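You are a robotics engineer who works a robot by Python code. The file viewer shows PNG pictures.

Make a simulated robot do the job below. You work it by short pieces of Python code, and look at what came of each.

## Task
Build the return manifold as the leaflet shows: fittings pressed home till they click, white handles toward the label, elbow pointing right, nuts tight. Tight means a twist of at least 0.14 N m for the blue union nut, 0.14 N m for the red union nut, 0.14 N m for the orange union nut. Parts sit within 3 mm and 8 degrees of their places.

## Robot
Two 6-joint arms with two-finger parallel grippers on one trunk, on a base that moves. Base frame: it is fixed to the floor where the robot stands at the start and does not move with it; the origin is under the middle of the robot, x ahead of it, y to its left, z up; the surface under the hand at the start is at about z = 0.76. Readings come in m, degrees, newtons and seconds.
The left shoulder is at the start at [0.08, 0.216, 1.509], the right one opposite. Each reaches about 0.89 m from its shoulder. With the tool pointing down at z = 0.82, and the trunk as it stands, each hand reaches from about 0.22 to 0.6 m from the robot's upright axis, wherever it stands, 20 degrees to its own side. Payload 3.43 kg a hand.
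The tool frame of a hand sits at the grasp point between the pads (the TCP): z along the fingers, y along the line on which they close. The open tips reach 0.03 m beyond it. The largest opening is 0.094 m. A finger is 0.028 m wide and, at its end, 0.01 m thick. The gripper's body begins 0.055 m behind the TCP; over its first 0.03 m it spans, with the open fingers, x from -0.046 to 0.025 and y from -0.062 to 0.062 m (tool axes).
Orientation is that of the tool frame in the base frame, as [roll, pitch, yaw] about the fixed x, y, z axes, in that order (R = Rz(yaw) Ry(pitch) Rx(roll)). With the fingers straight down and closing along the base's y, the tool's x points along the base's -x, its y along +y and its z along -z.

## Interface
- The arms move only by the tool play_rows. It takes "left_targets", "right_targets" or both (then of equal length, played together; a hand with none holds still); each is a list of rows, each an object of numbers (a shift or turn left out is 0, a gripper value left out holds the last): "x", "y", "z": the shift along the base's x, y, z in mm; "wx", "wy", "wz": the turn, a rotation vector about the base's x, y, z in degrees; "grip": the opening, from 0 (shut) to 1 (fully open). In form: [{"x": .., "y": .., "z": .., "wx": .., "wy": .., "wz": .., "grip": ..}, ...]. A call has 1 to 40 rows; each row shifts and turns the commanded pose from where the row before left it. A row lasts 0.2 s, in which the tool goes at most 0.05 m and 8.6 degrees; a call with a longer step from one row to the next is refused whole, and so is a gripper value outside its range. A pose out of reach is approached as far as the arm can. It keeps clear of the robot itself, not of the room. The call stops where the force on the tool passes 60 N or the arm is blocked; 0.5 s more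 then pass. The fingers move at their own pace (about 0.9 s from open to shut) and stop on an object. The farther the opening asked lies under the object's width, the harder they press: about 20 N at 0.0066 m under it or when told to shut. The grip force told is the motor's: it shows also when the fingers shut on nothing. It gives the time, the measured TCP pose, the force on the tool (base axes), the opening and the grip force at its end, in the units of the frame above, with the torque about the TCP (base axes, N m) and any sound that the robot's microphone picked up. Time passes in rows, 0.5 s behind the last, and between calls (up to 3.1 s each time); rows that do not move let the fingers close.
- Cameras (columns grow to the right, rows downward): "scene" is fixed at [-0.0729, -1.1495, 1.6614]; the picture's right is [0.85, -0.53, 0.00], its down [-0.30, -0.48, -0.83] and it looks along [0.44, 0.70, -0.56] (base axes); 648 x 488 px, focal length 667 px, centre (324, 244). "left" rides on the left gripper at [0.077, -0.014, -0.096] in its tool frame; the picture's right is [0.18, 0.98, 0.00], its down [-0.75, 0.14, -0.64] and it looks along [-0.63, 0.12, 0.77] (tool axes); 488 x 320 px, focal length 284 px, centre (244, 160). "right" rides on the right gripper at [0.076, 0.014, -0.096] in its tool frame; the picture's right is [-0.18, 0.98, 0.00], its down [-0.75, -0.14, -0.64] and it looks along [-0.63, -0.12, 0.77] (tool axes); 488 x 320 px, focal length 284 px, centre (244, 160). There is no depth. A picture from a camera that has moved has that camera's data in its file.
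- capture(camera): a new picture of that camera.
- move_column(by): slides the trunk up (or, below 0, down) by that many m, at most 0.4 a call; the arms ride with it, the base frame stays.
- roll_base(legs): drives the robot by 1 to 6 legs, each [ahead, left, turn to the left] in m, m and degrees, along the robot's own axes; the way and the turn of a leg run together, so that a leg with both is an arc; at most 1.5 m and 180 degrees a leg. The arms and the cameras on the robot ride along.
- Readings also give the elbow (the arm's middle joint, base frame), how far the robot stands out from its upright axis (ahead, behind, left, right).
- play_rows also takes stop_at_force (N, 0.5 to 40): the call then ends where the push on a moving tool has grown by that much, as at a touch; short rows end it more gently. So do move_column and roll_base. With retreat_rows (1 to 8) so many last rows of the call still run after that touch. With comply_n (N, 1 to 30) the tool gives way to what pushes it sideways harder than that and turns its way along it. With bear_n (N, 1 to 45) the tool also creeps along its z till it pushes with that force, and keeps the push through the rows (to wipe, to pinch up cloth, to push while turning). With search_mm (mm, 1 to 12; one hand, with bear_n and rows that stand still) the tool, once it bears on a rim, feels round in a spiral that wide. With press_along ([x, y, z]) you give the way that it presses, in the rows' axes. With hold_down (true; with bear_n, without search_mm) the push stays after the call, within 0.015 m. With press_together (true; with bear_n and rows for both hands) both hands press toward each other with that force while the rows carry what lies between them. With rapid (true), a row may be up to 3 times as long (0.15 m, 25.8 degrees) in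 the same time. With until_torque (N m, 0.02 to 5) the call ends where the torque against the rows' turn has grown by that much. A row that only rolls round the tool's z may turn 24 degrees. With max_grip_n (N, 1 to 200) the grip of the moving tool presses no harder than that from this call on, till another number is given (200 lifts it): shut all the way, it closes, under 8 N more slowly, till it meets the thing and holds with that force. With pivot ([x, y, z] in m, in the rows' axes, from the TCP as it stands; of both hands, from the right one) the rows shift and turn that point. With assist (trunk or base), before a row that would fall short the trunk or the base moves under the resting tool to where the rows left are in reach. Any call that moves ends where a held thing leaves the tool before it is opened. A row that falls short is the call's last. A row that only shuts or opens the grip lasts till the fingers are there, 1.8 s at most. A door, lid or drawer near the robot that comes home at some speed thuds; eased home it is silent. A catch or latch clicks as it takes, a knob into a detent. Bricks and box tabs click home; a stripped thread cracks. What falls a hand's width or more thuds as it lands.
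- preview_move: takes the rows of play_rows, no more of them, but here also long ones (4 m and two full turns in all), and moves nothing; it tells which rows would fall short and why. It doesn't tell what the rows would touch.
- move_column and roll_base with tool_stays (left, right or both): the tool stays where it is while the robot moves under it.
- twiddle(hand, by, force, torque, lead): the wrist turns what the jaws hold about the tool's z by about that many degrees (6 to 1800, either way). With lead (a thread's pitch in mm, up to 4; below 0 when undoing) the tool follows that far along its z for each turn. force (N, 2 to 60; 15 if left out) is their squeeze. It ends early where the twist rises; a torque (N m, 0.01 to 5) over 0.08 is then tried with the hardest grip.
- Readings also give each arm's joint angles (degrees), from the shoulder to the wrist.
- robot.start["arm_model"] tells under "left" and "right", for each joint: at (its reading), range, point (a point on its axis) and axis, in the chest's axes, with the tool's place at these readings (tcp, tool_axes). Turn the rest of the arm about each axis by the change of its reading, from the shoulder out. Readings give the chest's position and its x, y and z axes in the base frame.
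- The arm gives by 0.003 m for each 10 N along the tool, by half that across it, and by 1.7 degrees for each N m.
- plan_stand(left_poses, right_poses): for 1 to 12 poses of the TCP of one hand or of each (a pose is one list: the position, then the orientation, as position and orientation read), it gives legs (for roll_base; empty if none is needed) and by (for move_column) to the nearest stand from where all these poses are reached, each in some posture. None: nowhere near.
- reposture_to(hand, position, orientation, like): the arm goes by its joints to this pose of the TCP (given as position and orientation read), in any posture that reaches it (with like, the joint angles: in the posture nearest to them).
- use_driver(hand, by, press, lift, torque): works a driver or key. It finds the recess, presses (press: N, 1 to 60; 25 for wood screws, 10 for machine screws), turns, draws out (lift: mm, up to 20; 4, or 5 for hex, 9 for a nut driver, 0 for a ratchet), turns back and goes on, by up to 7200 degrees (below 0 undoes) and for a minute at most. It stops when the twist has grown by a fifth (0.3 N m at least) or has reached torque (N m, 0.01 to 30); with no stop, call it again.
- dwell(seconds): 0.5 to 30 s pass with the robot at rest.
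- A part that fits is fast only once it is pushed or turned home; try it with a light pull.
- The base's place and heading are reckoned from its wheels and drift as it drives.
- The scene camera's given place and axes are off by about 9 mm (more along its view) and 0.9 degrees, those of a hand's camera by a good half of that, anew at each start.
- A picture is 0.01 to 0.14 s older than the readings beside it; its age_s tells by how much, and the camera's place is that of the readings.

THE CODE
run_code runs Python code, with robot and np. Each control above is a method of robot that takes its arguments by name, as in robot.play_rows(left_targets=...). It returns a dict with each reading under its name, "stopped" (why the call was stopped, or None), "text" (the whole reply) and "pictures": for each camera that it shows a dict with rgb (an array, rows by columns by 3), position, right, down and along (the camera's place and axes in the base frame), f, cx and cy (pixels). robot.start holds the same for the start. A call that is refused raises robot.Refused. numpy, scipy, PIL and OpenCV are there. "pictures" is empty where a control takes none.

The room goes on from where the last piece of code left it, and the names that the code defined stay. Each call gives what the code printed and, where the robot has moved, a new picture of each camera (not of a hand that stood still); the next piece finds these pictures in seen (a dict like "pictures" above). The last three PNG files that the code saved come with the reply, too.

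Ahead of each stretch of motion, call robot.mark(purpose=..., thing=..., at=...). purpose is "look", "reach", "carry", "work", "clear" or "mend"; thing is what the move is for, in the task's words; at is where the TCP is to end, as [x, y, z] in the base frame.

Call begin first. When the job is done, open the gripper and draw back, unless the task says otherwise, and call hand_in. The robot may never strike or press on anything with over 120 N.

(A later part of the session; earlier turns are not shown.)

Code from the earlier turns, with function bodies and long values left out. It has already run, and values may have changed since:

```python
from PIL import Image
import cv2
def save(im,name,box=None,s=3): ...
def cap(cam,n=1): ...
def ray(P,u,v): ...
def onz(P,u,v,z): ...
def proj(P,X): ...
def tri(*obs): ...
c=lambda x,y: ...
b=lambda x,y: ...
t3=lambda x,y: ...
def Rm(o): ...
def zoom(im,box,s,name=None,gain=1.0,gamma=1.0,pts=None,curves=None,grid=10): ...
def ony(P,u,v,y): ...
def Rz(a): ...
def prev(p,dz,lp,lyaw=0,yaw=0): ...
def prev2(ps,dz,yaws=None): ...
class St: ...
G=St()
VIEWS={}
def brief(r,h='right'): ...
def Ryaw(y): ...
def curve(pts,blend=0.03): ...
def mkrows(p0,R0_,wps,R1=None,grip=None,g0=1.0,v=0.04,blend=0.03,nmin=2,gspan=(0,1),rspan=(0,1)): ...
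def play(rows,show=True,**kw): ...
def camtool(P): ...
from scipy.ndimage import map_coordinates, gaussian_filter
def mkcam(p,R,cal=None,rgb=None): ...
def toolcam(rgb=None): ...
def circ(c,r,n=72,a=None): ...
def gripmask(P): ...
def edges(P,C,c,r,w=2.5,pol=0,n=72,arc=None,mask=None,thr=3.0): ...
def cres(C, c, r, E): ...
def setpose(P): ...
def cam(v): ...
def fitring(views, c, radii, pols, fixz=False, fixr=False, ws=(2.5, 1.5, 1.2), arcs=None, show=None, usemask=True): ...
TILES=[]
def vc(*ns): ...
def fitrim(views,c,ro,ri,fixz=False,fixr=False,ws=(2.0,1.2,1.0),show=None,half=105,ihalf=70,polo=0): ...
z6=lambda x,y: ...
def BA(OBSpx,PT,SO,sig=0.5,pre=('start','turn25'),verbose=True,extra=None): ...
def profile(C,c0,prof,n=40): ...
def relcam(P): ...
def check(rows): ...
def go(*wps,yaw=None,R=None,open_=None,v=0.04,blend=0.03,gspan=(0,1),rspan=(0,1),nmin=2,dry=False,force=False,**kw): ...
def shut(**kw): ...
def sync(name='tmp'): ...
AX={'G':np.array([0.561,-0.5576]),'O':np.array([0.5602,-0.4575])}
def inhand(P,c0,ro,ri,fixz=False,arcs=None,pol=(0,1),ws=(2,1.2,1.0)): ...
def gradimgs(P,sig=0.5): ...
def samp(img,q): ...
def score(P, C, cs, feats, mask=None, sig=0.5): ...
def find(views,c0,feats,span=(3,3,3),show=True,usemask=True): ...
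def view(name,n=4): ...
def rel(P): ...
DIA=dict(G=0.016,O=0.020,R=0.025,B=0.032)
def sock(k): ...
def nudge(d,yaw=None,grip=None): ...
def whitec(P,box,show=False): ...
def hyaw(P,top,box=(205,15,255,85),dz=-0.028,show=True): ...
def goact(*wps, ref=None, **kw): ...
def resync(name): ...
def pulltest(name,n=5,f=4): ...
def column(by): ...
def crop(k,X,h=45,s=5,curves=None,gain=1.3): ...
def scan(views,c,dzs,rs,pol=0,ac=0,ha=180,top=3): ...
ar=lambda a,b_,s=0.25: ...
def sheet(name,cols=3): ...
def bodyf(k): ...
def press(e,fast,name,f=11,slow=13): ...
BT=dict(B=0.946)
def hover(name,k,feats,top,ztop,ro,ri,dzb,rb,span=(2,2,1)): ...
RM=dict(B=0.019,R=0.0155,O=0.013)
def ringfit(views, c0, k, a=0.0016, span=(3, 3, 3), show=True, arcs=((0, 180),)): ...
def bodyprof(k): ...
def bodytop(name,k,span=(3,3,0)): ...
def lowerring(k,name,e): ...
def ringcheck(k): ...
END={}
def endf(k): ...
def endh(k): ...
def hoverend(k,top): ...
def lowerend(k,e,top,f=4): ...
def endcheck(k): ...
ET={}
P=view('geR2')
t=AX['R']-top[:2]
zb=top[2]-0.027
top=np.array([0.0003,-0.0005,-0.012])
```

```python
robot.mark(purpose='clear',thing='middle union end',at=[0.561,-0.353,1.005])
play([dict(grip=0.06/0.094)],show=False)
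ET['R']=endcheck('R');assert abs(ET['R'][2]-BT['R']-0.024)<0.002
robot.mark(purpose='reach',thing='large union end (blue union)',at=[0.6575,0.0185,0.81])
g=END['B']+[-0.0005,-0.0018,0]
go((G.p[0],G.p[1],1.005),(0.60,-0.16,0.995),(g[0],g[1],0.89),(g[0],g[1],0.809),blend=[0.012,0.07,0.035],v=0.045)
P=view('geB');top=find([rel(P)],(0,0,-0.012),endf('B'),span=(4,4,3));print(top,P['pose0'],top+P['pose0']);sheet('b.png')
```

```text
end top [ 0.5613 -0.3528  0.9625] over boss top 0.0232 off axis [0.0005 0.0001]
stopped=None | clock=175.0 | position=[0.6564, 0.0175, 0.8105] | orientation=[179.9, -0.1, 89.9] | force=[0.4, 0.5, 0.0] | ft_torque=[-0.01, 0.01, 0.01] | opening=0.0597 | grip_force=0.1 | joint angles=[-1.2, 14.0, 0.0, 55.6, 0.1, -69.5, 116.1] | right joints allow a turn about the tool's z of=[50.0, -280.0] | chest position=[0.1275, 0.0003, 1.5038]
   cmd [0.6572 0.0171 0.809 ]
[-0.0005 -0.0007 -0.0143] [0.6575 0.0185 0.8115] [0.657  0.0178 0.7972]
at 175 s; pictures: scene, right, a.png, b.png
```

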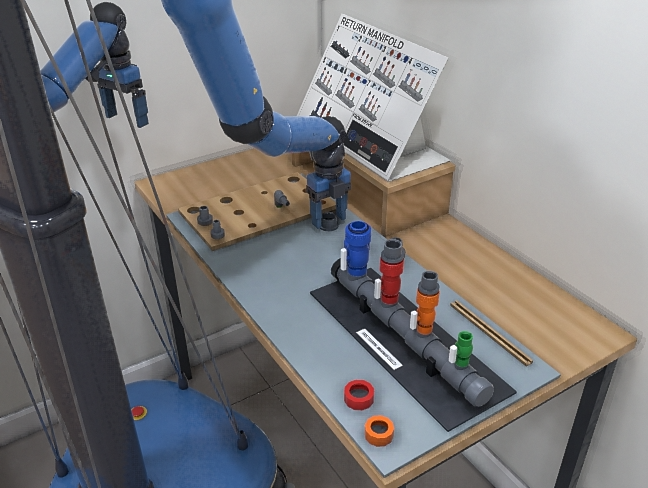

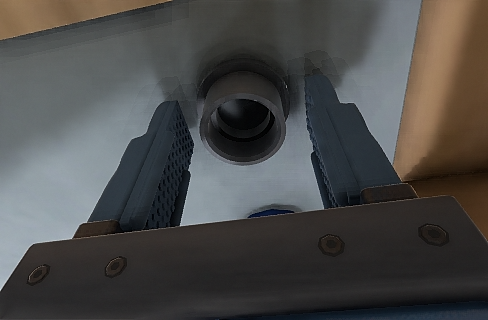

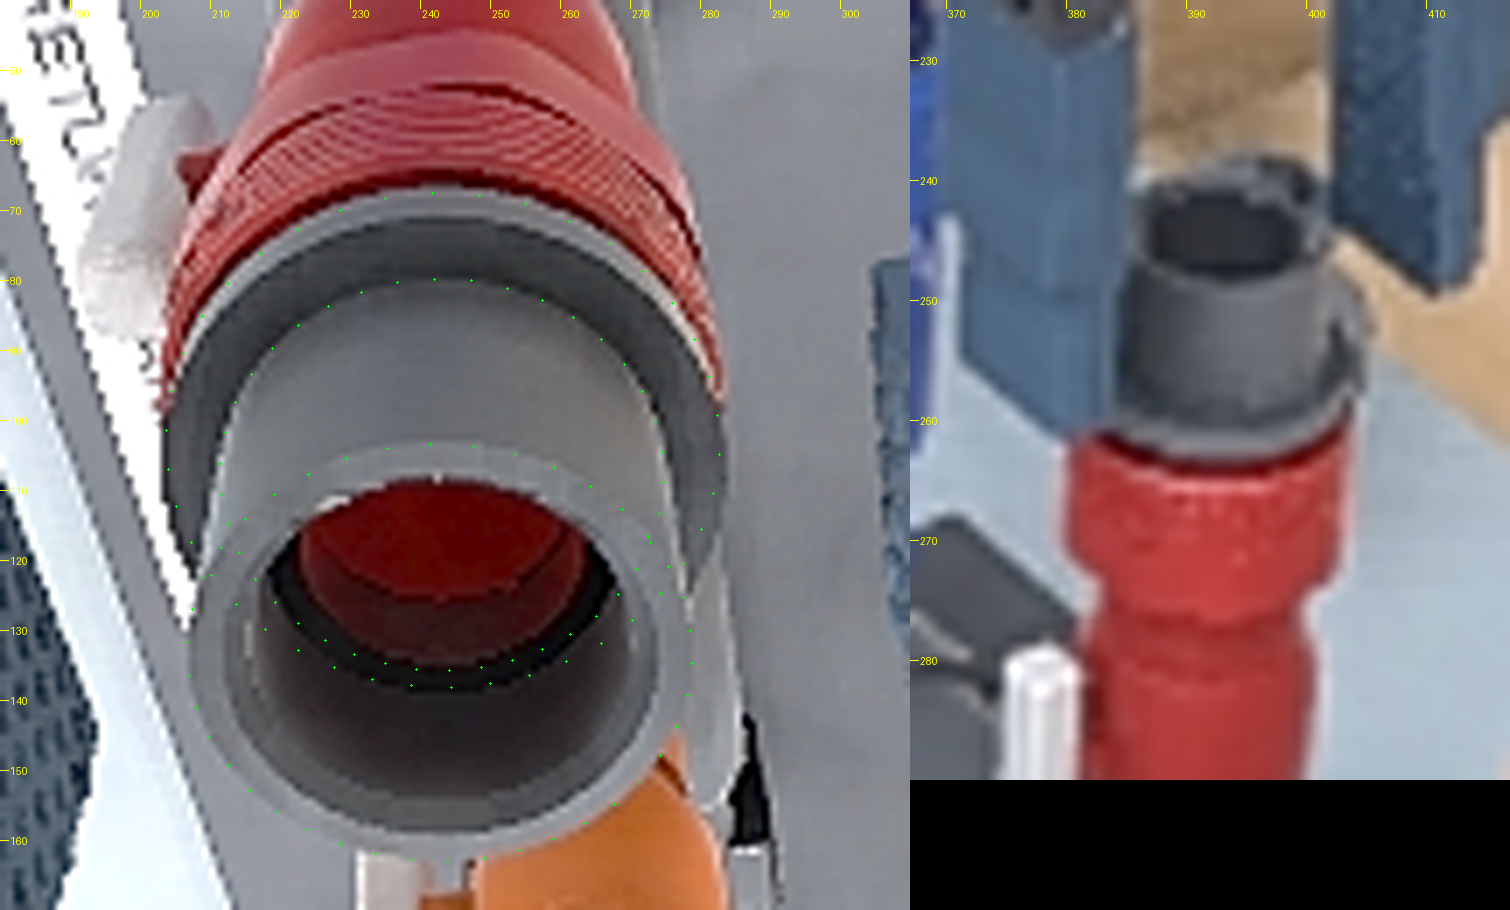

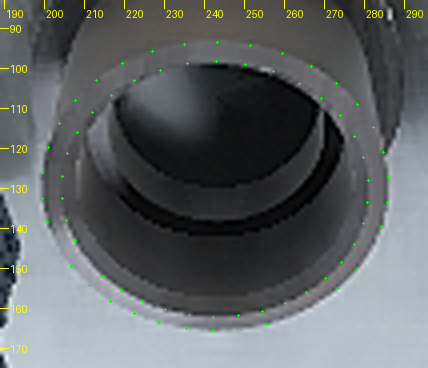

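```python
def go(*wps,yaw=None,R=None,open_=None,v=0.04,blend=0.03,gspan=(0,1),rspan=(0,1),nmin=2,dry=False,force=False,tail=(),**kw):
    if yaw is not None: R=Ryaw(yaw)
    wps=[np.array(w,float) for w in wps];wps[-1]=wps[-1]+[0,0,sum(tail)/1000]
    rows=mkrows(G.p,G.R,wps,R,None if open_ is None else min(1,open_/0.094),G.grip,v,blend,nmin,gspan,rspan)+[dict(z=-float(d)) for d in tail]
    t=check(rows)
    if dry: print(len(rows),'rows',t); return rows
    if t and not force: raise RuntimeError(t)
    return play(rows,**kw)
shut()
P=view('geB2');top=find([rel(P)],(0,top[1],top[2]),endh('B'),span=(2,2,0),show=False);print(top)
robot.mark(purpose='carry',thing='large union end to the blue union body',at=[0.561,-0.243,0.984])
AX['B']=np.array([0.5608,-0.2428]);t=AX['B']-top[:2]-[0.0005,0.001];zb=top[2]-0.027
go((G.p[0],G.p[1],0.90),(0.60,-0.14,1.018),(t[0],t[1],1.02),(t[0],t[1],BT['B']-zb+0.003),blend=[0.04,0.05,0.012],v=0.045,tail=(5,3,2))
def hoverend(k,top):
    name='overe'+k;P=view(name);top=find([rel(P)],top,endh(k),span=(2,2,0));r=DIA[k]/2
    b_=find([(P,cam(name))],np.r_[AX[k],BT[k]],[(-0.007,r+0.0085,0,180,65)],span=(2,2,0),usemask=False,show=False)
    e=b_[:2]-top[:2]-P['pose0'][:2];print('in hand',top,'pose',P['pose0'],'body',b_,'err',e,'by axis',AX[k]-top[:2]-P['pose0'][:2],'lag',P['pose0']-P['cmd'])
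    TILES.append(zoom(P['rgb'],(180,30,310,150),8,gain=1.5,gamma=0.7,curves=profile(cam(name),b_,[(-0.007,r+0.0085),(-0.0054,RM[k]+0.0018)])+profile(rel(P)[1],top,[(-0.0275,r+0.0088)])));sheet('a.png')
    return top,e
top,e=hoverend('B',top)
```

```text
stopped=None | clock=175.9 | position=[0.656, 0.0176, 0.8106] | orientation=[179.9, -0.1, 89.9] | force=[-0.7, -0.5, 0.6] | mean force=[-0.16, -0.11, 0.12] | ft_torque=[-0.01, 0.0, 0.01] | opening=0.0392 | grip_force=19.9 | joint angles=[-1.2, 13.9, 0.0, 55.8, 0.1, -69.6, 116.1] | right joints allow a turn about the tool's z of=[50.0, -280.0] | chest position=[0.1276, 0.0001, 1.5038]
   cmd [0.6572 0.0171 0.809 ]
[ 0.0003 -0.0007 -0.0143]
stopped=None | clock=179.3 | position=[0.5597, -0.2415, 0.9916] | orientation=[179.9, -0.2, 89.9] | force=[-0.8, 0.2, 0.2] | ft_torque=[0.01, -0.01, -0.03] | opening=0.0388 | grip_force=20.2 | joint angles=[41.6, -11.1, 0.0, 117.8, 0.2, -106.7, 73.4] | right joints allow a turn about the tool's z of=[90.0, -240.0] | chest position=[0.1276, 0.0001, 1.5038]
   cmd [ 0.56   -0.2431  0.9907]
in hand [ 0.0003 -0.0008 -0.0143] pose [ 0.5602 -0.2416  0.9918] body [ 0.5601 -0.2456  0.9464] err [-0.0004 -0.0032] by axis [ 0.0003 -0.0004] lag [0.0002 0.0015 0.0011]
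at 179 s; pictures: scene, right, a.png
```

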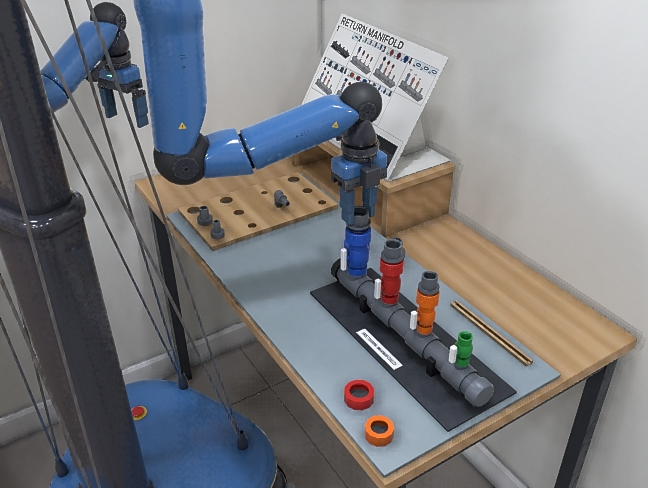

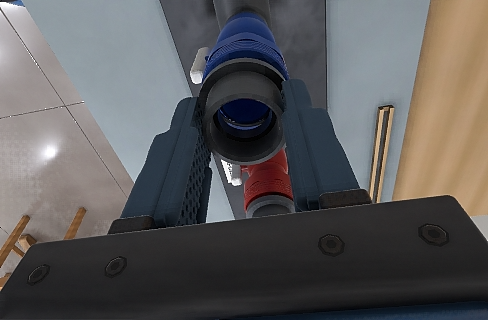

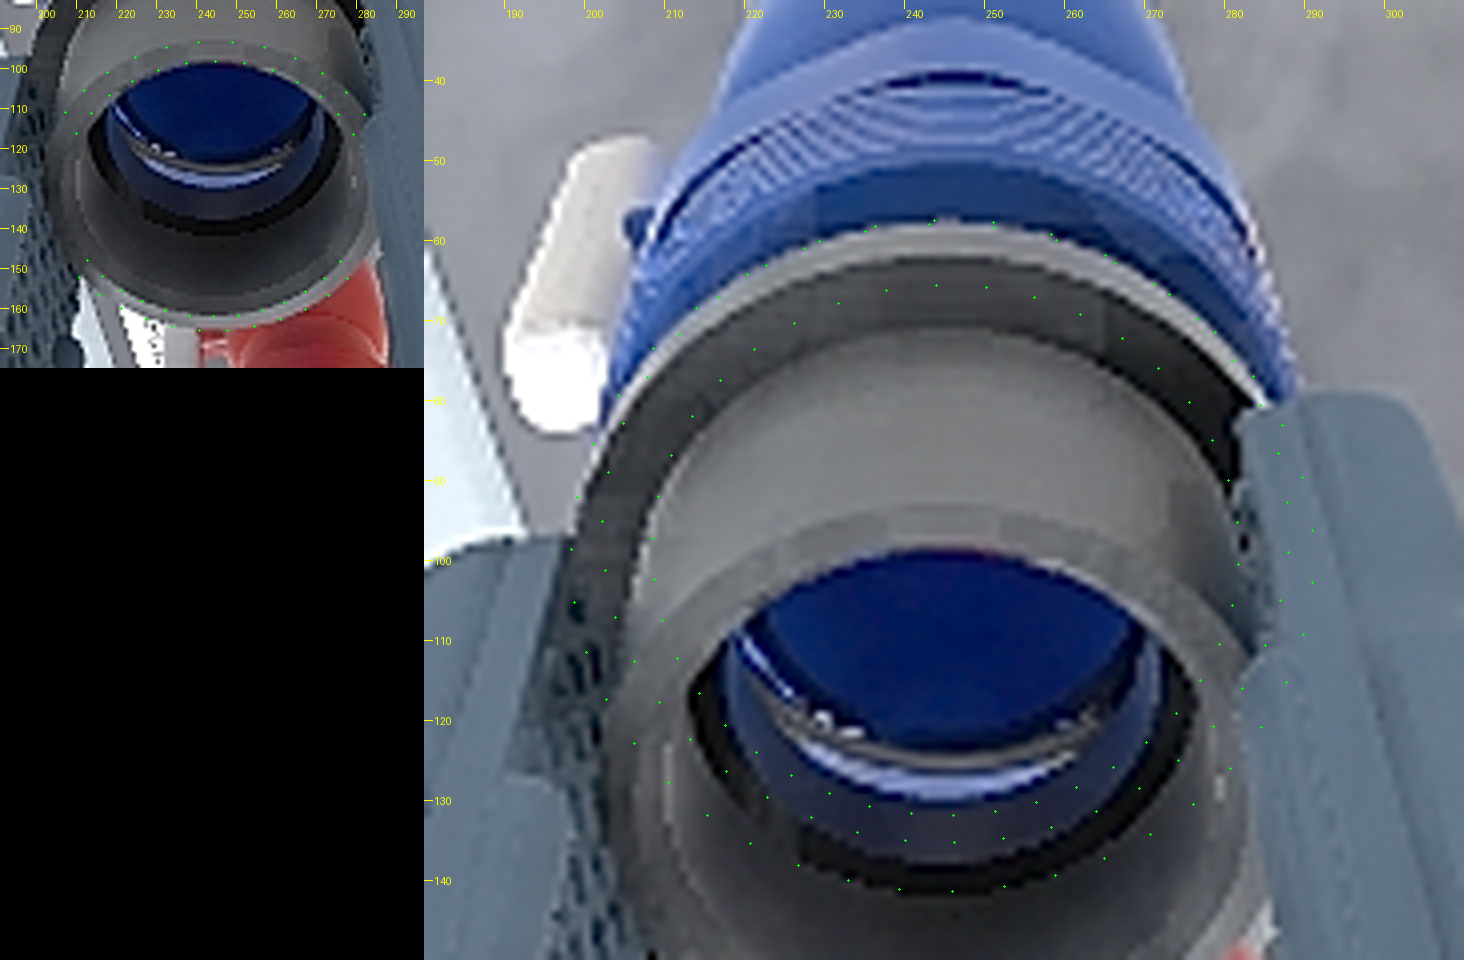

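```python
t2=lowerend('B',(0.0,0.0),top)
```

```text
stopped in row 8 ( None [-0.9, 0.6, 0.0] [-0.01, 0.02, 0.0] [ 0.5611 -0.2423  0.9847]
end top [ 0.5613 -0.2446  0.9685] over boss top 0.022125454539259404 off axis [ 0.0005 -0.0018]
at 181 s; pictures: scene, right, a.png
```

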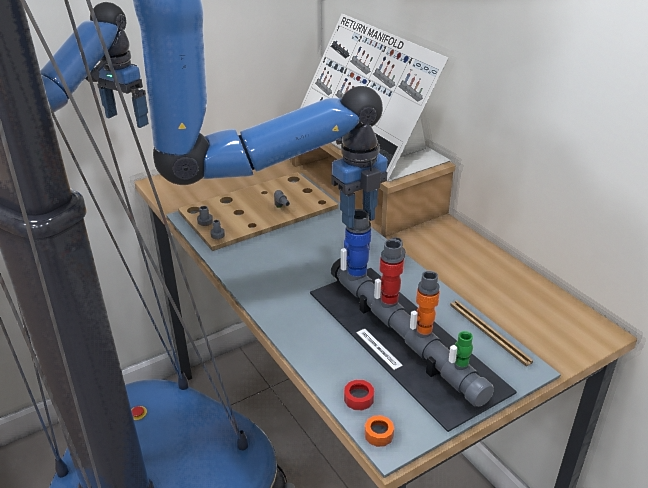

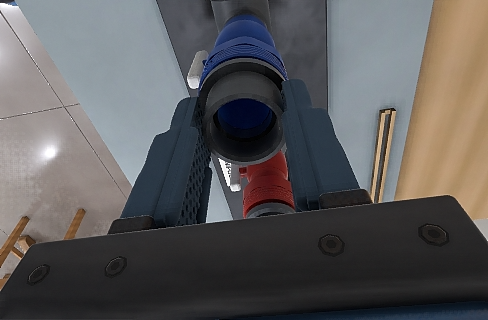

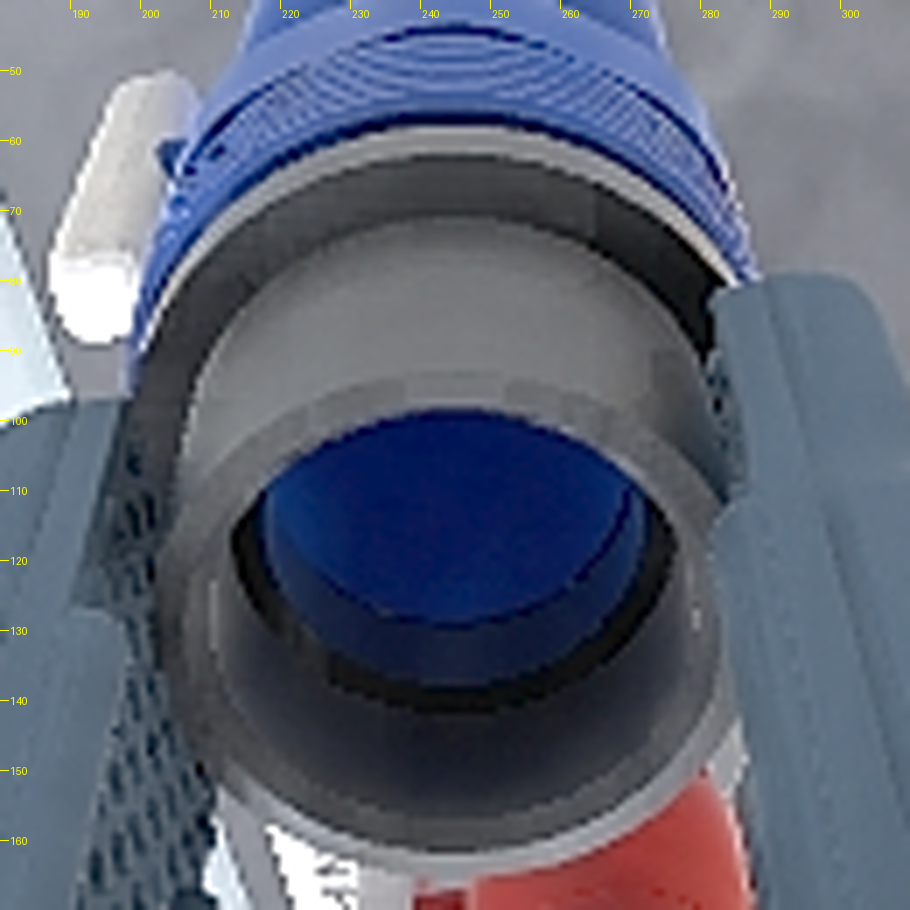

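```python
robot.mark(purpose='clear',thing='large union end',at=[0.561,-0.243,1.01])
play([dict(grip=0.06/0.094)],show=False)
ET['B']=endcheck('B')
import scipy.signal
def threadprof(name,k,c,R):
    P=VIEWS[name];C=cam(name);d=C['position']-c;a0=np.arctan2(d[1],d[0]);zs=np.arange(-0.004,-0.028,-0.0001);out=[]
    for a in a0+np.radians(np.arange(-60,61,1.)):
        q=proj(C,c+np.stack([R*np.cos(a)+0*zs,R*np.sin(a)+0*zs,zs],1))
        out.append(map_coordinates(P['rgb'].astype(float).sum(2),[q[:,1]-.5,q[:,0]-.5],order=3,mode='nearest'))
    return np.array(out).T
ims=[]
for name,k,c0 in (('gbR','R',VIEWS['gbR']['pose0']+[-0.0007,0.0044,-0.0044]),('inbR','B',np.r_[AX['B'],BT['B']]),('overbR','B',np.r_[AX['B'],BT['B']]),('gbO','O',VIEWS['gbO']['pose0']+[0.002,-0.0013,-0.0053])):
    A=threadprof(name,k,c0,DIA[k]/2+0.009);B_=A-gaussian_filter(A,(15,0))
    F=np.abs(np.fft.rfft(B_[40:190]*np.hanning(150)[:,None],2048,axis=0)).mean(1);f=np.fft.rfftfreq(2048,0.1);m=f>0.3;print(name,'pitch mm',1/f[m][F[m].argmax()])
    ims.append(np.clip(128+B_*3,0,255).astype(np.uint8))
Image.fromarray(cv2.resize(np.hstack(ims),None,fx=3,fy=2)).save('b.png')
```

```text
end top [ 0.5612 -0.2434  0.9698] over boss top 0.023400000000000087 off axis [ 0.0004 -0.0006]
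gbR pitch mm 2.56
inbR pitch mm 2.6597402597402597
overbR pitch mm 2.497560975609756
gbO pitch mm 2.56
at 182 s; pictures: scene, right, a.png, b.png
```

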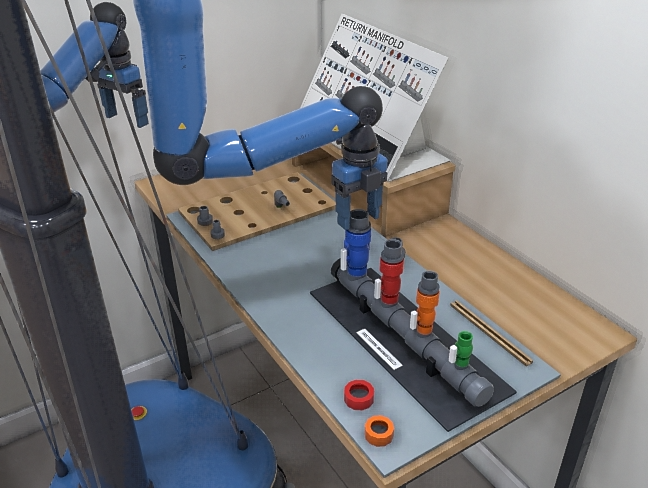

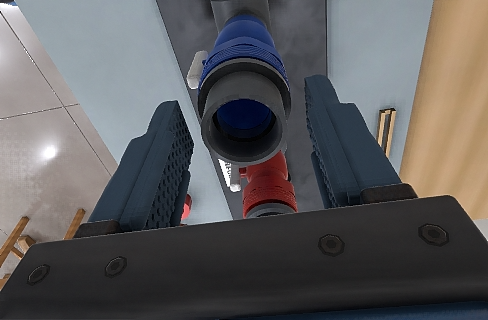

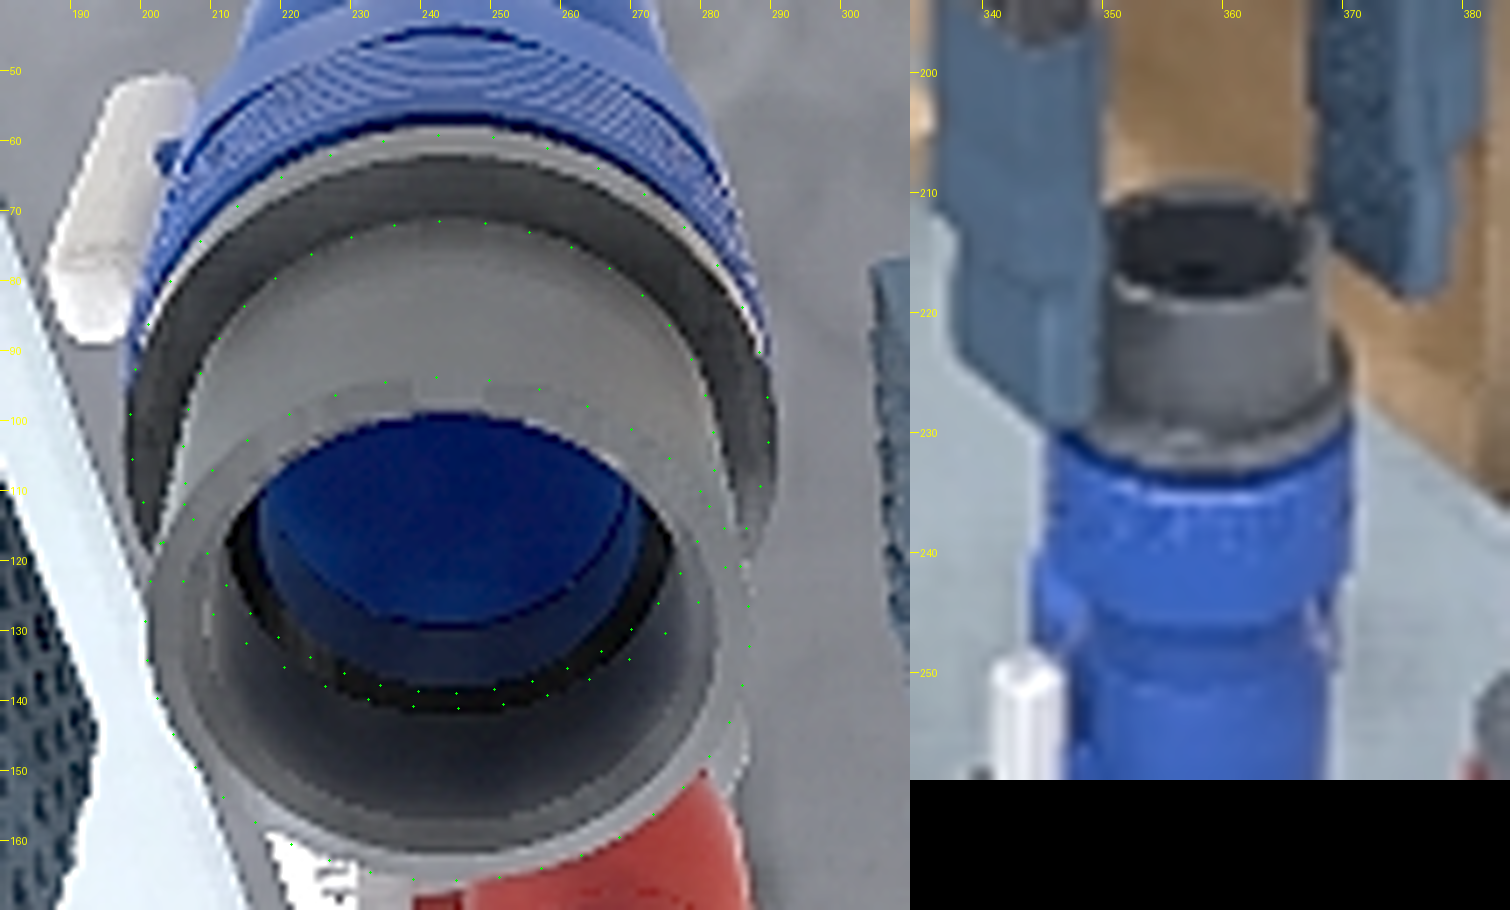

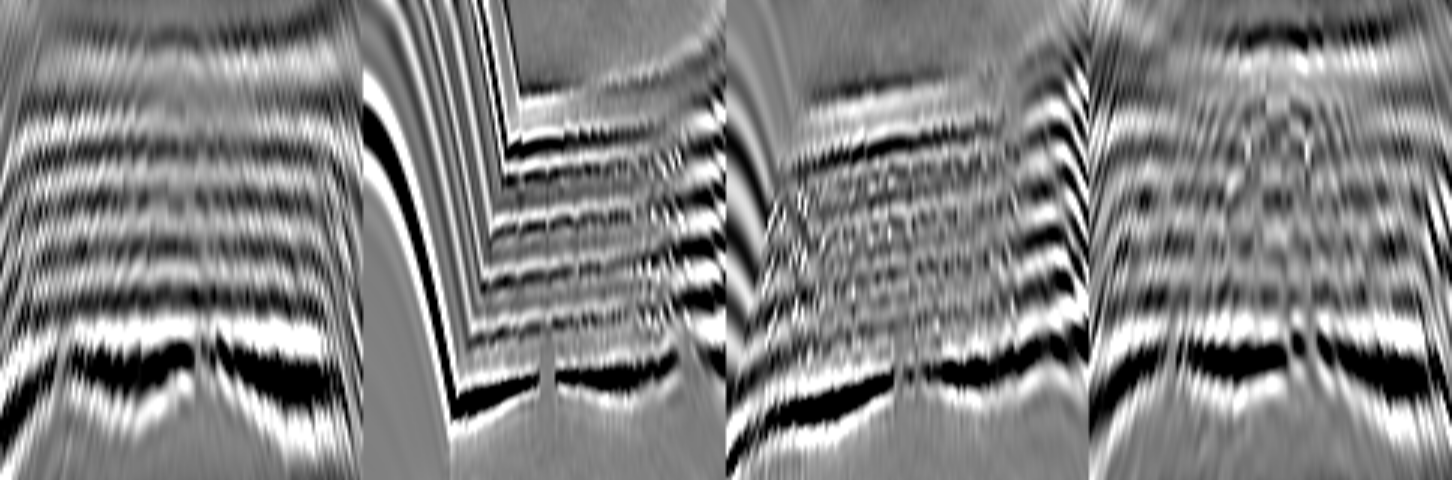

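```python
robot.mark(purpose='reach',thing='blue union nut',at=[0.658,-0.0997,0.804])
def nutf(k):
    r=DIA[k]/2;return [(0,r+0.0046,0,0,180)]
go((G.p[0],G.p[1],1.012),(0.62,-0.15,1.0),(0.658,-0.1,0.92),(0.658,-0.1,0.805),yaw=0,open_=0.08,gspan=(0.25,1),rspan=(0.1,0.85),blend=[0.012,0.04,0.04],v=0.045,tail=(4,2))
P=view('gnB');top=find([rel(P)],(0,0,-0.015),nutf('B'),span=(4,4,3),show=False);print(top,P['pose0'],top+P['pose0'])
zoom(P['rgb'],(150,30,340,200),6,'a.png',gain=1.5,gamma=0.7,curves=profile(rel(P)[1],top,[(0,0.0206),(0,0.0305),(-0.02,0.0305)]))
```

```text
stopped=None | clock=186.4 | position=[0.6591, -0.0987, 0.8066] | orientation=[179.6, -0.2, 180.0] | force=[-0.7, 0.0, 0.0] | ft_torque=[0.01, 0.02, -0.04] | opening=0.0798 | grip_force=0.0 | joint angles=[15.3, 7.8, 0.0, 63.1, 0.4, -71.1, 9.5] | right joints allow a turn about the tool's z of=[160.0, -180.0] | chest position=[0.1277, 0.0001, 1.5038]
   cmd [ 0.658 -0.1    0.805]
[ 0.0003 -0.0017 -0.0161] [ 0.6593 -0.0983  0.8061] [ 0.6596 -0.1     0.79  ]
at 186 s; pictures: scene, right, a.png
```

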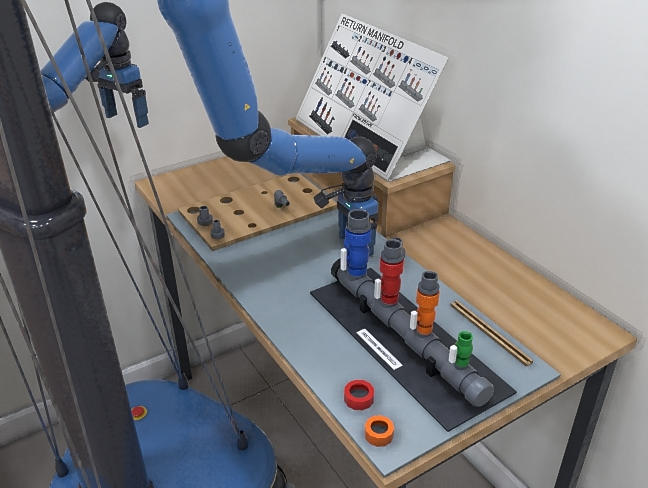

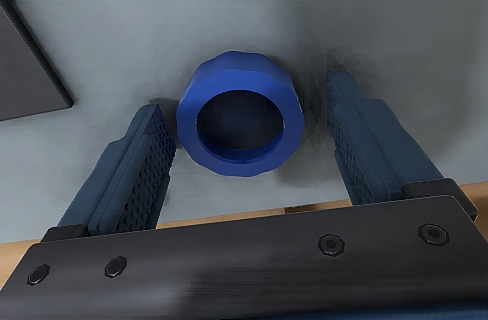

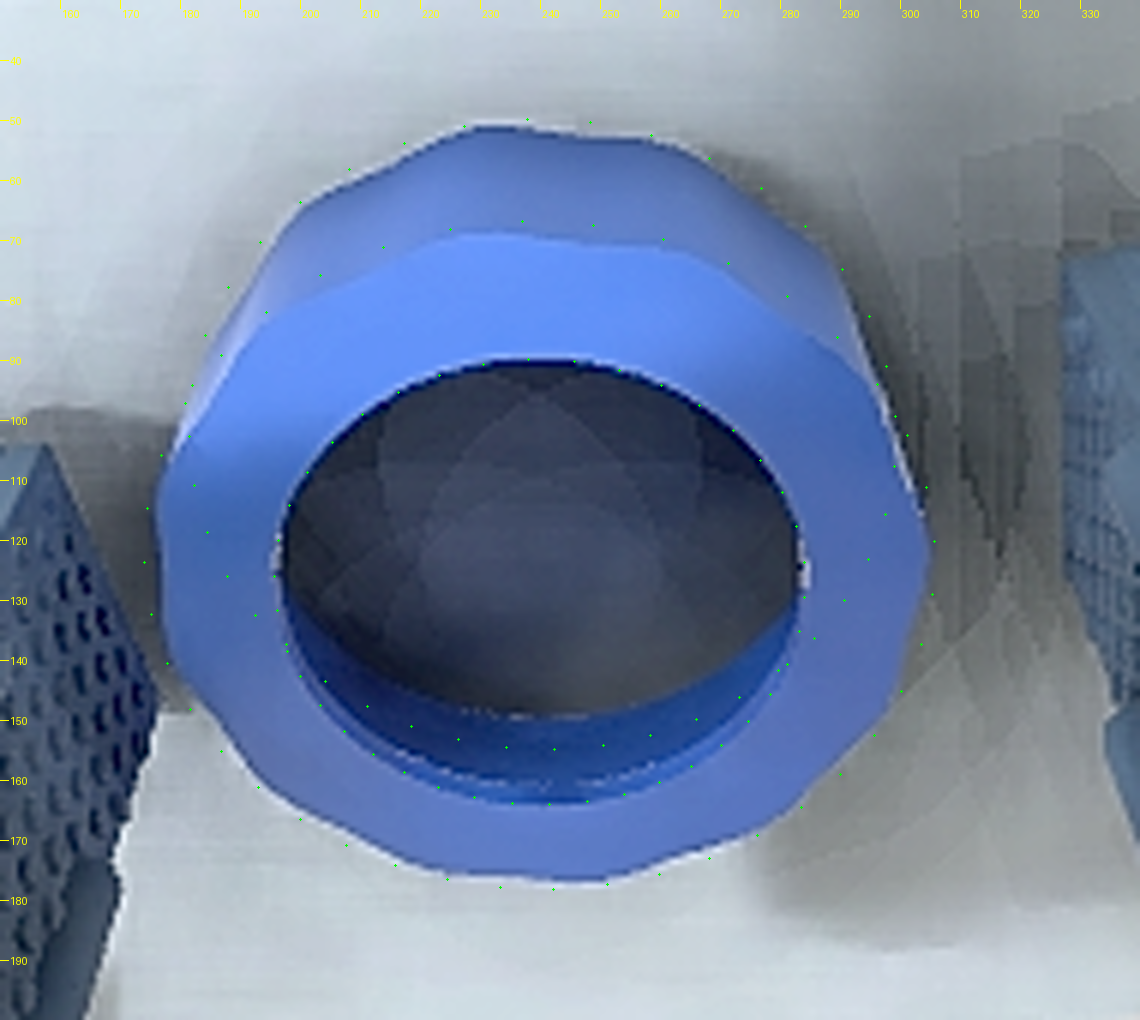

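```python
play([nudge((0,-0.001,-0.002),grip=0.07/0.094),dict(grip=0.0)])
P=view('gnB2');top=find([rel(P)],(0,0,-0.014),nutf('B'),span=(3,3,2),show=False);print(top,P['pose0'])
robot.mark(purpose='carry',thing='blue union nut onto the blue union',at=[0.561,-0.243,0.972])
top_w=Rz(90)@top
t=ET['B'][:2]-top_w[:2]-[0.0005,0.0005]
go((G.p[0],G.p[1],1.022),(t[0],t[1],1.024),(t[0],t[1],ET['B'][2]+0.0055-top[2]),yaw=90,rspan=(0.15,0.85),blend=[0.07,0.012],v=0.045,tail=(6,4,2))
def hovernut(k,top,name=None):
    name=name or 'overn'+k;P=view(name);r=DIA[k]/2
    top=find([rel(P)],top,nutf(k),span=(2,2,1),show=False)
    X=find([(P,cam(name))],ET[k],[(0,r+0.0017,1,0,70),(0,r+0.004,0,0,40)],span=(2,2,0),usemask=False,show=False)
    e=X[:2]-top[:2]-P['pose0'][:2];print('in hand',top,'pose',P['pose0'],'end',X,'err',e,'by axis',ET[k][:2]-top[:2]-P['pose0'][:2],'lag',P['pose0']-P['cmd'])
    TILES.append(zoom(P['rgb'],(175,40,315,185),7,gain=1.5,gamma=0.7,curves=profile(cam(name),X,[(0,r+0.004),(0,r+0.0017)])+profile(rel(P)[1],top,[(0,r+0.0046)])));sheet('a.png')
    return top,e
top,e=hovernut('B',top_w)
```

```text
stopped=None | clock=187.7 | position=[0.6593, -0.1004, 0.8044] | orientation=[179.6, -0.2, 180.0] | force=[0.2, 0.1, 0.5] | ft_torque=[0.01, 0.01, -0.04] | opening=0.0576 | grip_force=20.2 | joint angles=[15.5, 8.2, 0.0, 62.3, 0.3, -70.6, 9.4] | right joints allow a turn about the tool's z of=[160.0, -180.0] | chest position=[0.1274, 0.0001, 1.5038]
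   cmd [ 0.658 -0.101  0.803]
[-0.0004  0.0005 -0.0138] [ 0.6587 -0.0993  0.8045]
stopped=stopped in row 9 (right hand): the held thing left the tool; the commanded pose is now the measured one | clock=189.8 | position=[0.6575, -0.1008, 0.9419] | orientation=[-180.0, 0.4, -153.7] | force=[1.1, 0.2, -0.2] | ft_torque=[-0.01, 0.02, -0.02] | opening=0.0002 | grip_force=15.7 | joint angles=[15.5, 2.4, 0.0, 95.0, 0.1, -97.0, -16.8] | right joints allow a turn about the tool's z of=[180.0, -150.0] | chest position=[0.1276, 0.0, 1.5039] | stopped in row 9 (right hand)=the held thing left the tool; the commanded pose is now the measured one
   cmd [ 0.5612 -0.2435  0.9891]
in hand [ 0.0023 -0.0027 -0.014 ] pose [ 0.657  -0.1003  0.9426] end [ 0.5584 -0.2462  0.9698] err [-0.1009 -0.1432] by axis [-0.0981 -0.1404] lag [ 0.0958  0.1432 -0.0465]
at 190 s; pictures: scene, right, a.png
```

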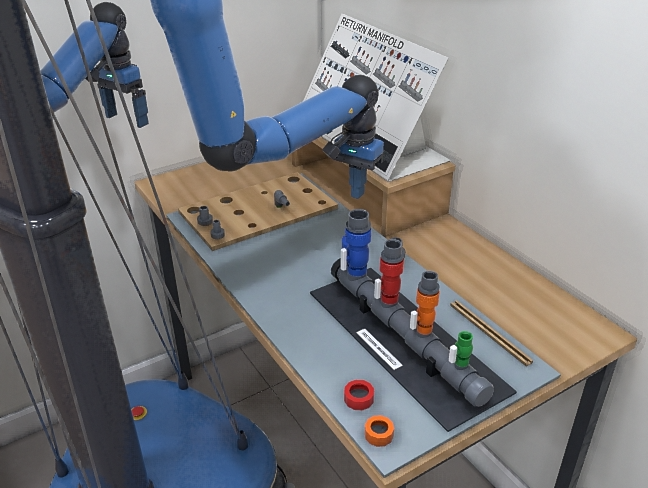

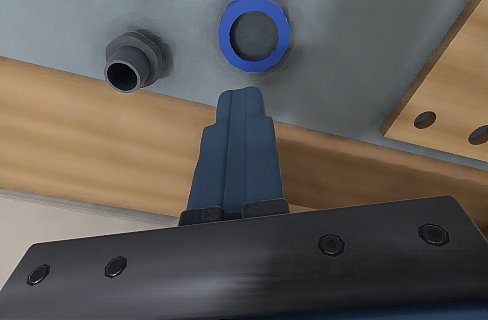

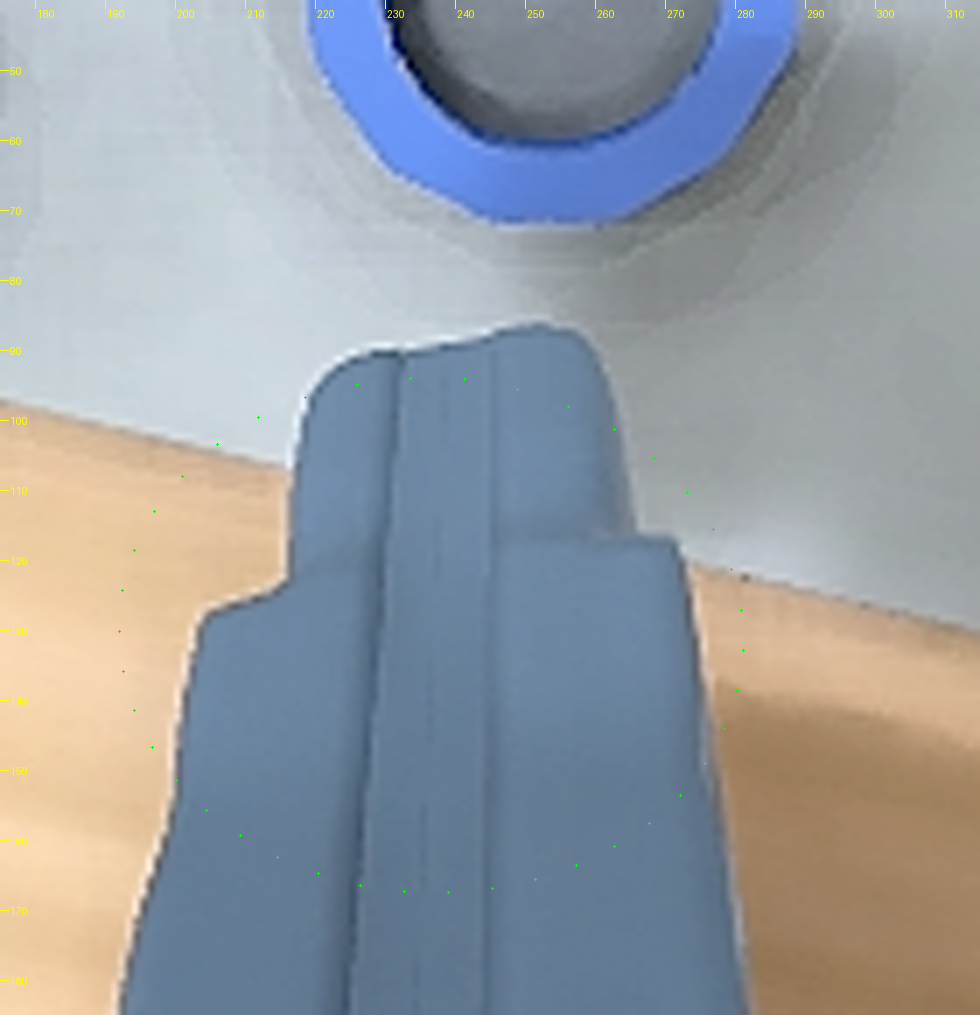

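```python
P=view('lost');G.p=P['pose0'].copy();G.R=P['R0'].copy();P['cmd']=G.p.copy();print(G.last.get('heard'),G.last['text'][-700:])
C=cam('lost');n0=onz(C,253,36,0.79);X=find([(P,C)],n0,nutf('B'),span=(3,3,0),usemask=False,show=False);print(n0,X)
zoom(P['rgb'],(200,0,310,90),8,'a.png',gain=1.3,gamma=0.7,curves=profile(C,X,[(0,0.0206),(0,0.030)]))
Q=VIEWS['gnB2']
zoom(Q['rgb'],(140,30,350,210),6,'b.png',gain=1.6,gamma=0.7)
```

```text
None -0.1008, 0.9419]
right_orientation: [-180.0, 0.4, -153.7]
right_force: [1.1, 0.2, -0.2]
right_ft_torque: [-0.01, 0.02, -0.02]
right_opening: 0.0002
right_grip_force: 15.7
right_joint angles: [15.5, 2.4, 0.0, 95.0, 0.1, -97.0, -16.8]
right_elbow: [0.3431, -0.1528, 1.1427]
right joints allow a turn about the tool's z of: [180.0, -150.0]
trunk travel left (down, up): [-0.835, 0.005]
robot x, y, heading: [0.1239, 0.0016, 24.6]
stands out: [0.486, 0.407, 0.352, 0.364]
chest position: [0.1276, 0.0, 1.5039]
chest axes: [[0.9074, 0.4203, -0.0001], [-0.4203, 0.9074, 0.0001], [0.0002, -0.0001, 1.0]]
stopped in row 9 (right hand): the held thing left the tool; the commanded pose is now the measured one
[ 0.6547 -0.0936  0.79  ] [ 0.6557 -0.0923  0.79  ]
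at 190 s; pictures: a.png, b.png
```

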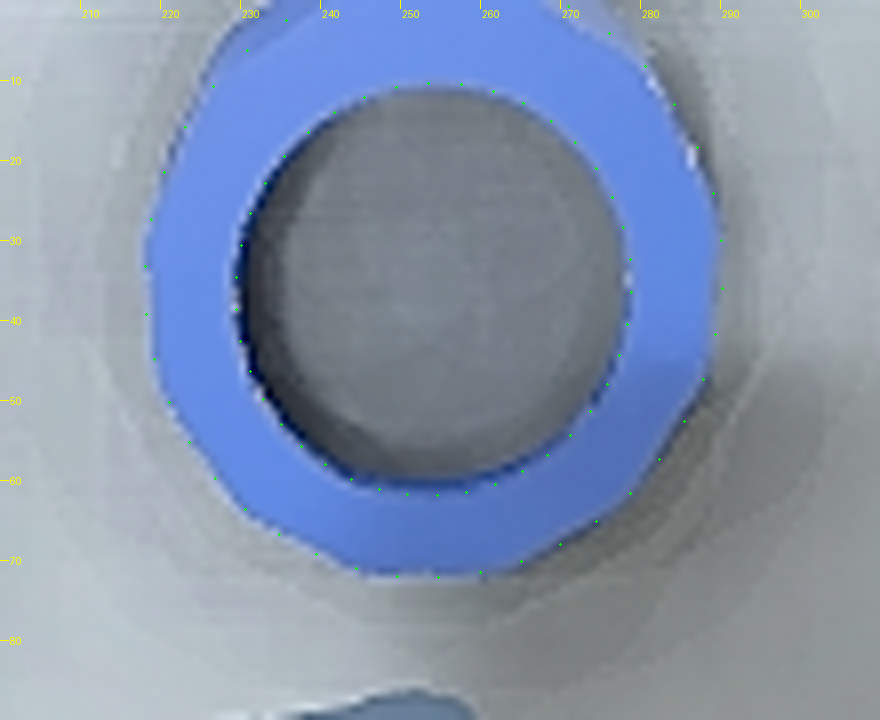

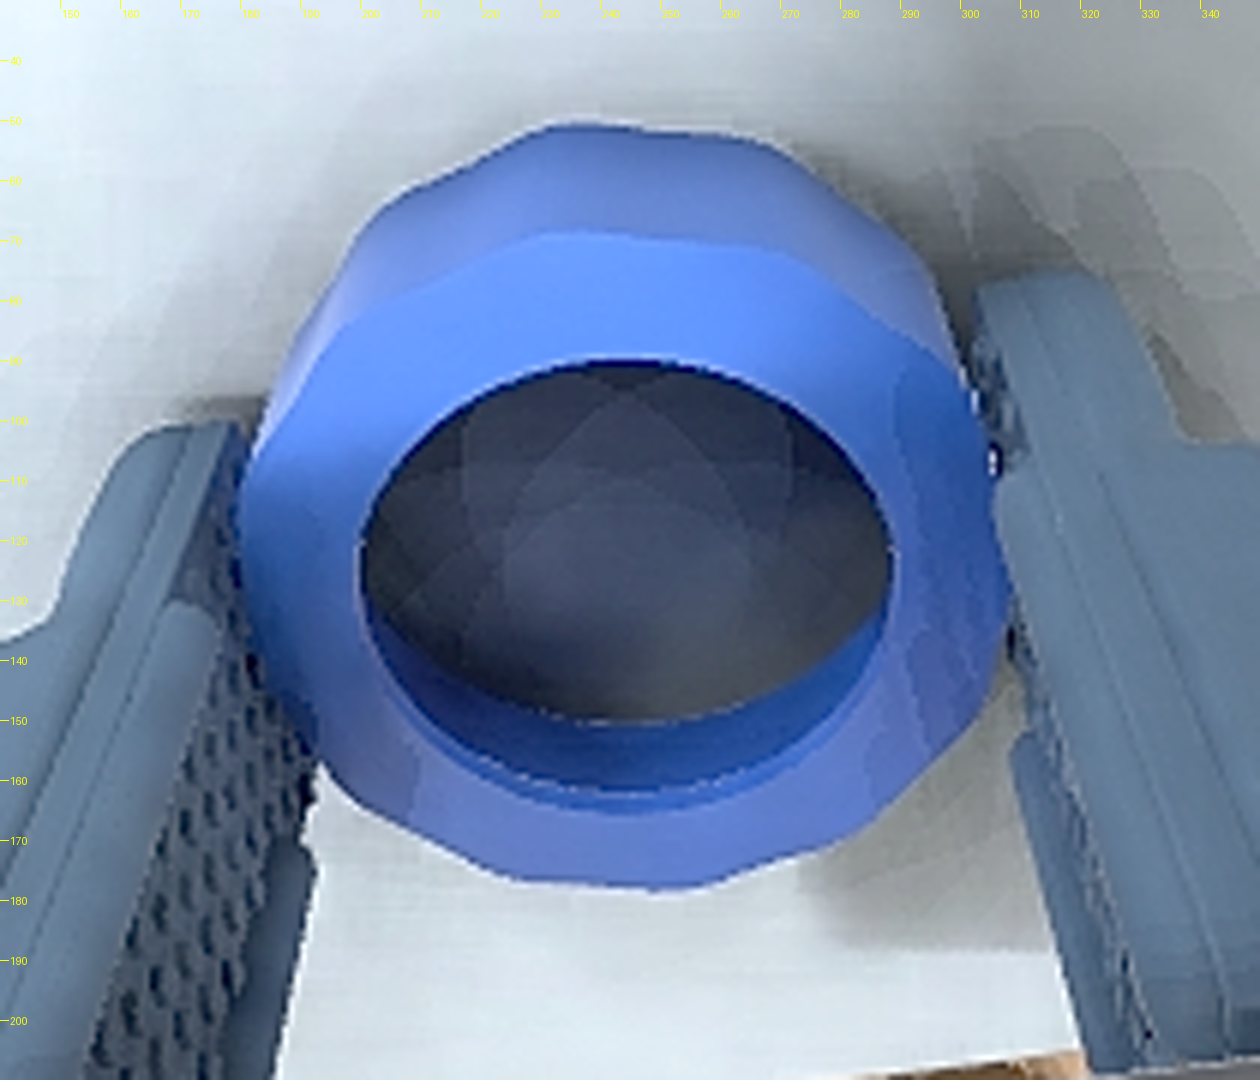

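```python
def outline(P,C,c,R,colour,arc=(-180,180)):
    im=P['rgb'].astype(float);w={'B':[-1,-0.3,1.3],'R':[1.3,-1,-0.3],'O':[1.0,0,-1.0]}[colour]
    ch=(im@np.array(w))/(im.sum(2)+60)
    an=np.radians(np.arange(arc[0],arc[1],2.));rs=np.arange(R-0.004,R+0.004,0.00005);out=[]
    for a in an:
        q=proj(C,c+np.stack([rs*np.cos(a),rs*np.sin(a),0*rs],1));pr=map_coordinates(ch,[q[:,1]-.5,q[:,0]-.5],order=1,mode='nearest')
        th=(pr[:20].mean()+pr[-20:].mean())/2;out.append(rs[min(len(rs)-1,(pr>th).sum())])
    return np.degrees(an),np.array(out)
def lobes(an,r):
    a=np.radians(an);res=[]
    for n in range(8,17):
        A=np.stack([np.ones_like(a),np.cos(a),np.sin(a),np.cos(n*a),np.sin(n*a)],1);x=np.linalg.lstsq(A,r,rcond=None)[0]
        res.append((np.hypot(x[3],x[4])*1000,n,np.degrees(np.arctan2(x[4],x[3]))/n,x[0]*1000))
    return np.round(max(res),2)
an,r_=outline(VIEWS['lost'],cam('lost'),X,0.0295,'B',(26-100,26+100));print('now: amp,n,lobe angle,R',lobes(an,r_))
Q=VIEWS['gnB'];an2,r2=outline(Q,rel(Q)[1],np.array([0.0003,-0.0017,-0.0161]),0.0295,'B',(-90,70));print('before',lobes(an2,r2))
Q=VIEWS['gnB2'];an3,r3=outline(Q,rel(Q)[1],np.array([-0.0004,0.0005,-0.0138]),0.0295,'B',(-50,45));print('gripped',lobes(an3,r3))
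print((r_*1000).round(1))
```

```text
now: amp,n,lobe angle,R [ 0.34 12.    1.53 29.7 ]
before [ 0.36 12.   -1.31 29.47]
gripped [ 0.41 12.   -0.99 29.93]
[29.5 29.5 29.6 29.8 30.  30.2 30.1 30.2 30.3 30.2 30.2 29.8 30.  29.8 29.7 29.8 29.6 29.5 29.6 29.9 29.9 30.  30.3 30.4 30.4 30.3 30.1 29.9 29.8
 29.7 29.6 29.5 29.6 29.6 29.8 30.  30.2 30.2 30.4 30.3 30.2 30.1 29.8 29.6 29.6 29.6 29.8 29.9 30.  30.  30.1 30.3 30.4 30.4 30.3 30.3 30.1 30.1
 29.9 29.9 29.9 29.8 30.1 30.  30.3 30.3 30.2 30.3 30.2 30.2 30.1 30.  29.9 29.7 29.7 29.7 29.5 29.6 29.9 30.  30.  30.2 30.2 30.2 30.1 29.9 29.7
 29.5 29.3 29.3 29.2 29.1 29.2 29.3 29.5 29.7 29.8 29.9 30.  30. ]
at 190 s; pictures: none, as the robot has not moved
```

```python
robot.mark(purpose='mend',thing='blue union nut that slipped back onto the mat',at=[0.6557,-0.0923,0.803])
go((0.6552,-0.093,0.88),(0.6552,-0.093,0.8035),yaw=46.5,open_=0.08,rspan=(0,0.6),blend=0.03,v=0.025,tail=(4,2))
P=view('gnB3');top=find([rel(P)],(0,0,-0.014),nutf('B'),span=(4,4,3));print(top,P['pose0'],top+P['pose0'])
an,r_=outline(P,rel(P)[1],top,0.0295,'B',(46-80,46+70));print(lobes(an,r_));sheet('a.png')
```

```text
stopped=None | clock=192.2 | position=[0.656, -0.0938, 0.8019] | orientation=[180.0, -0.1, -133.9] | force=[0.5, 0.5, 0.4] | ft_torque=[0.0, 0.04, 0.01] | opening=0.0801 | grip_force=0.1 | joint angles=[14.1, 8.1, 0.0, 62.0, -0.2, -70.2, -35.3] | right joints allow a turn about the tool's z of=[200.0, -130.0] | chest position=[0.1276, 0.0001, 1.5038]
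   cmd [ 0.6552 -0.093   0.8035]
[ 0.0011  0.0001 -0.0156] [ 0.6564 -0.0931  0.8025] [ 0.6575 -0.093   0.7869]
[ 0.33 12.    2.22 30.56]
at 192 s; pictures: scene, right, a.png
```

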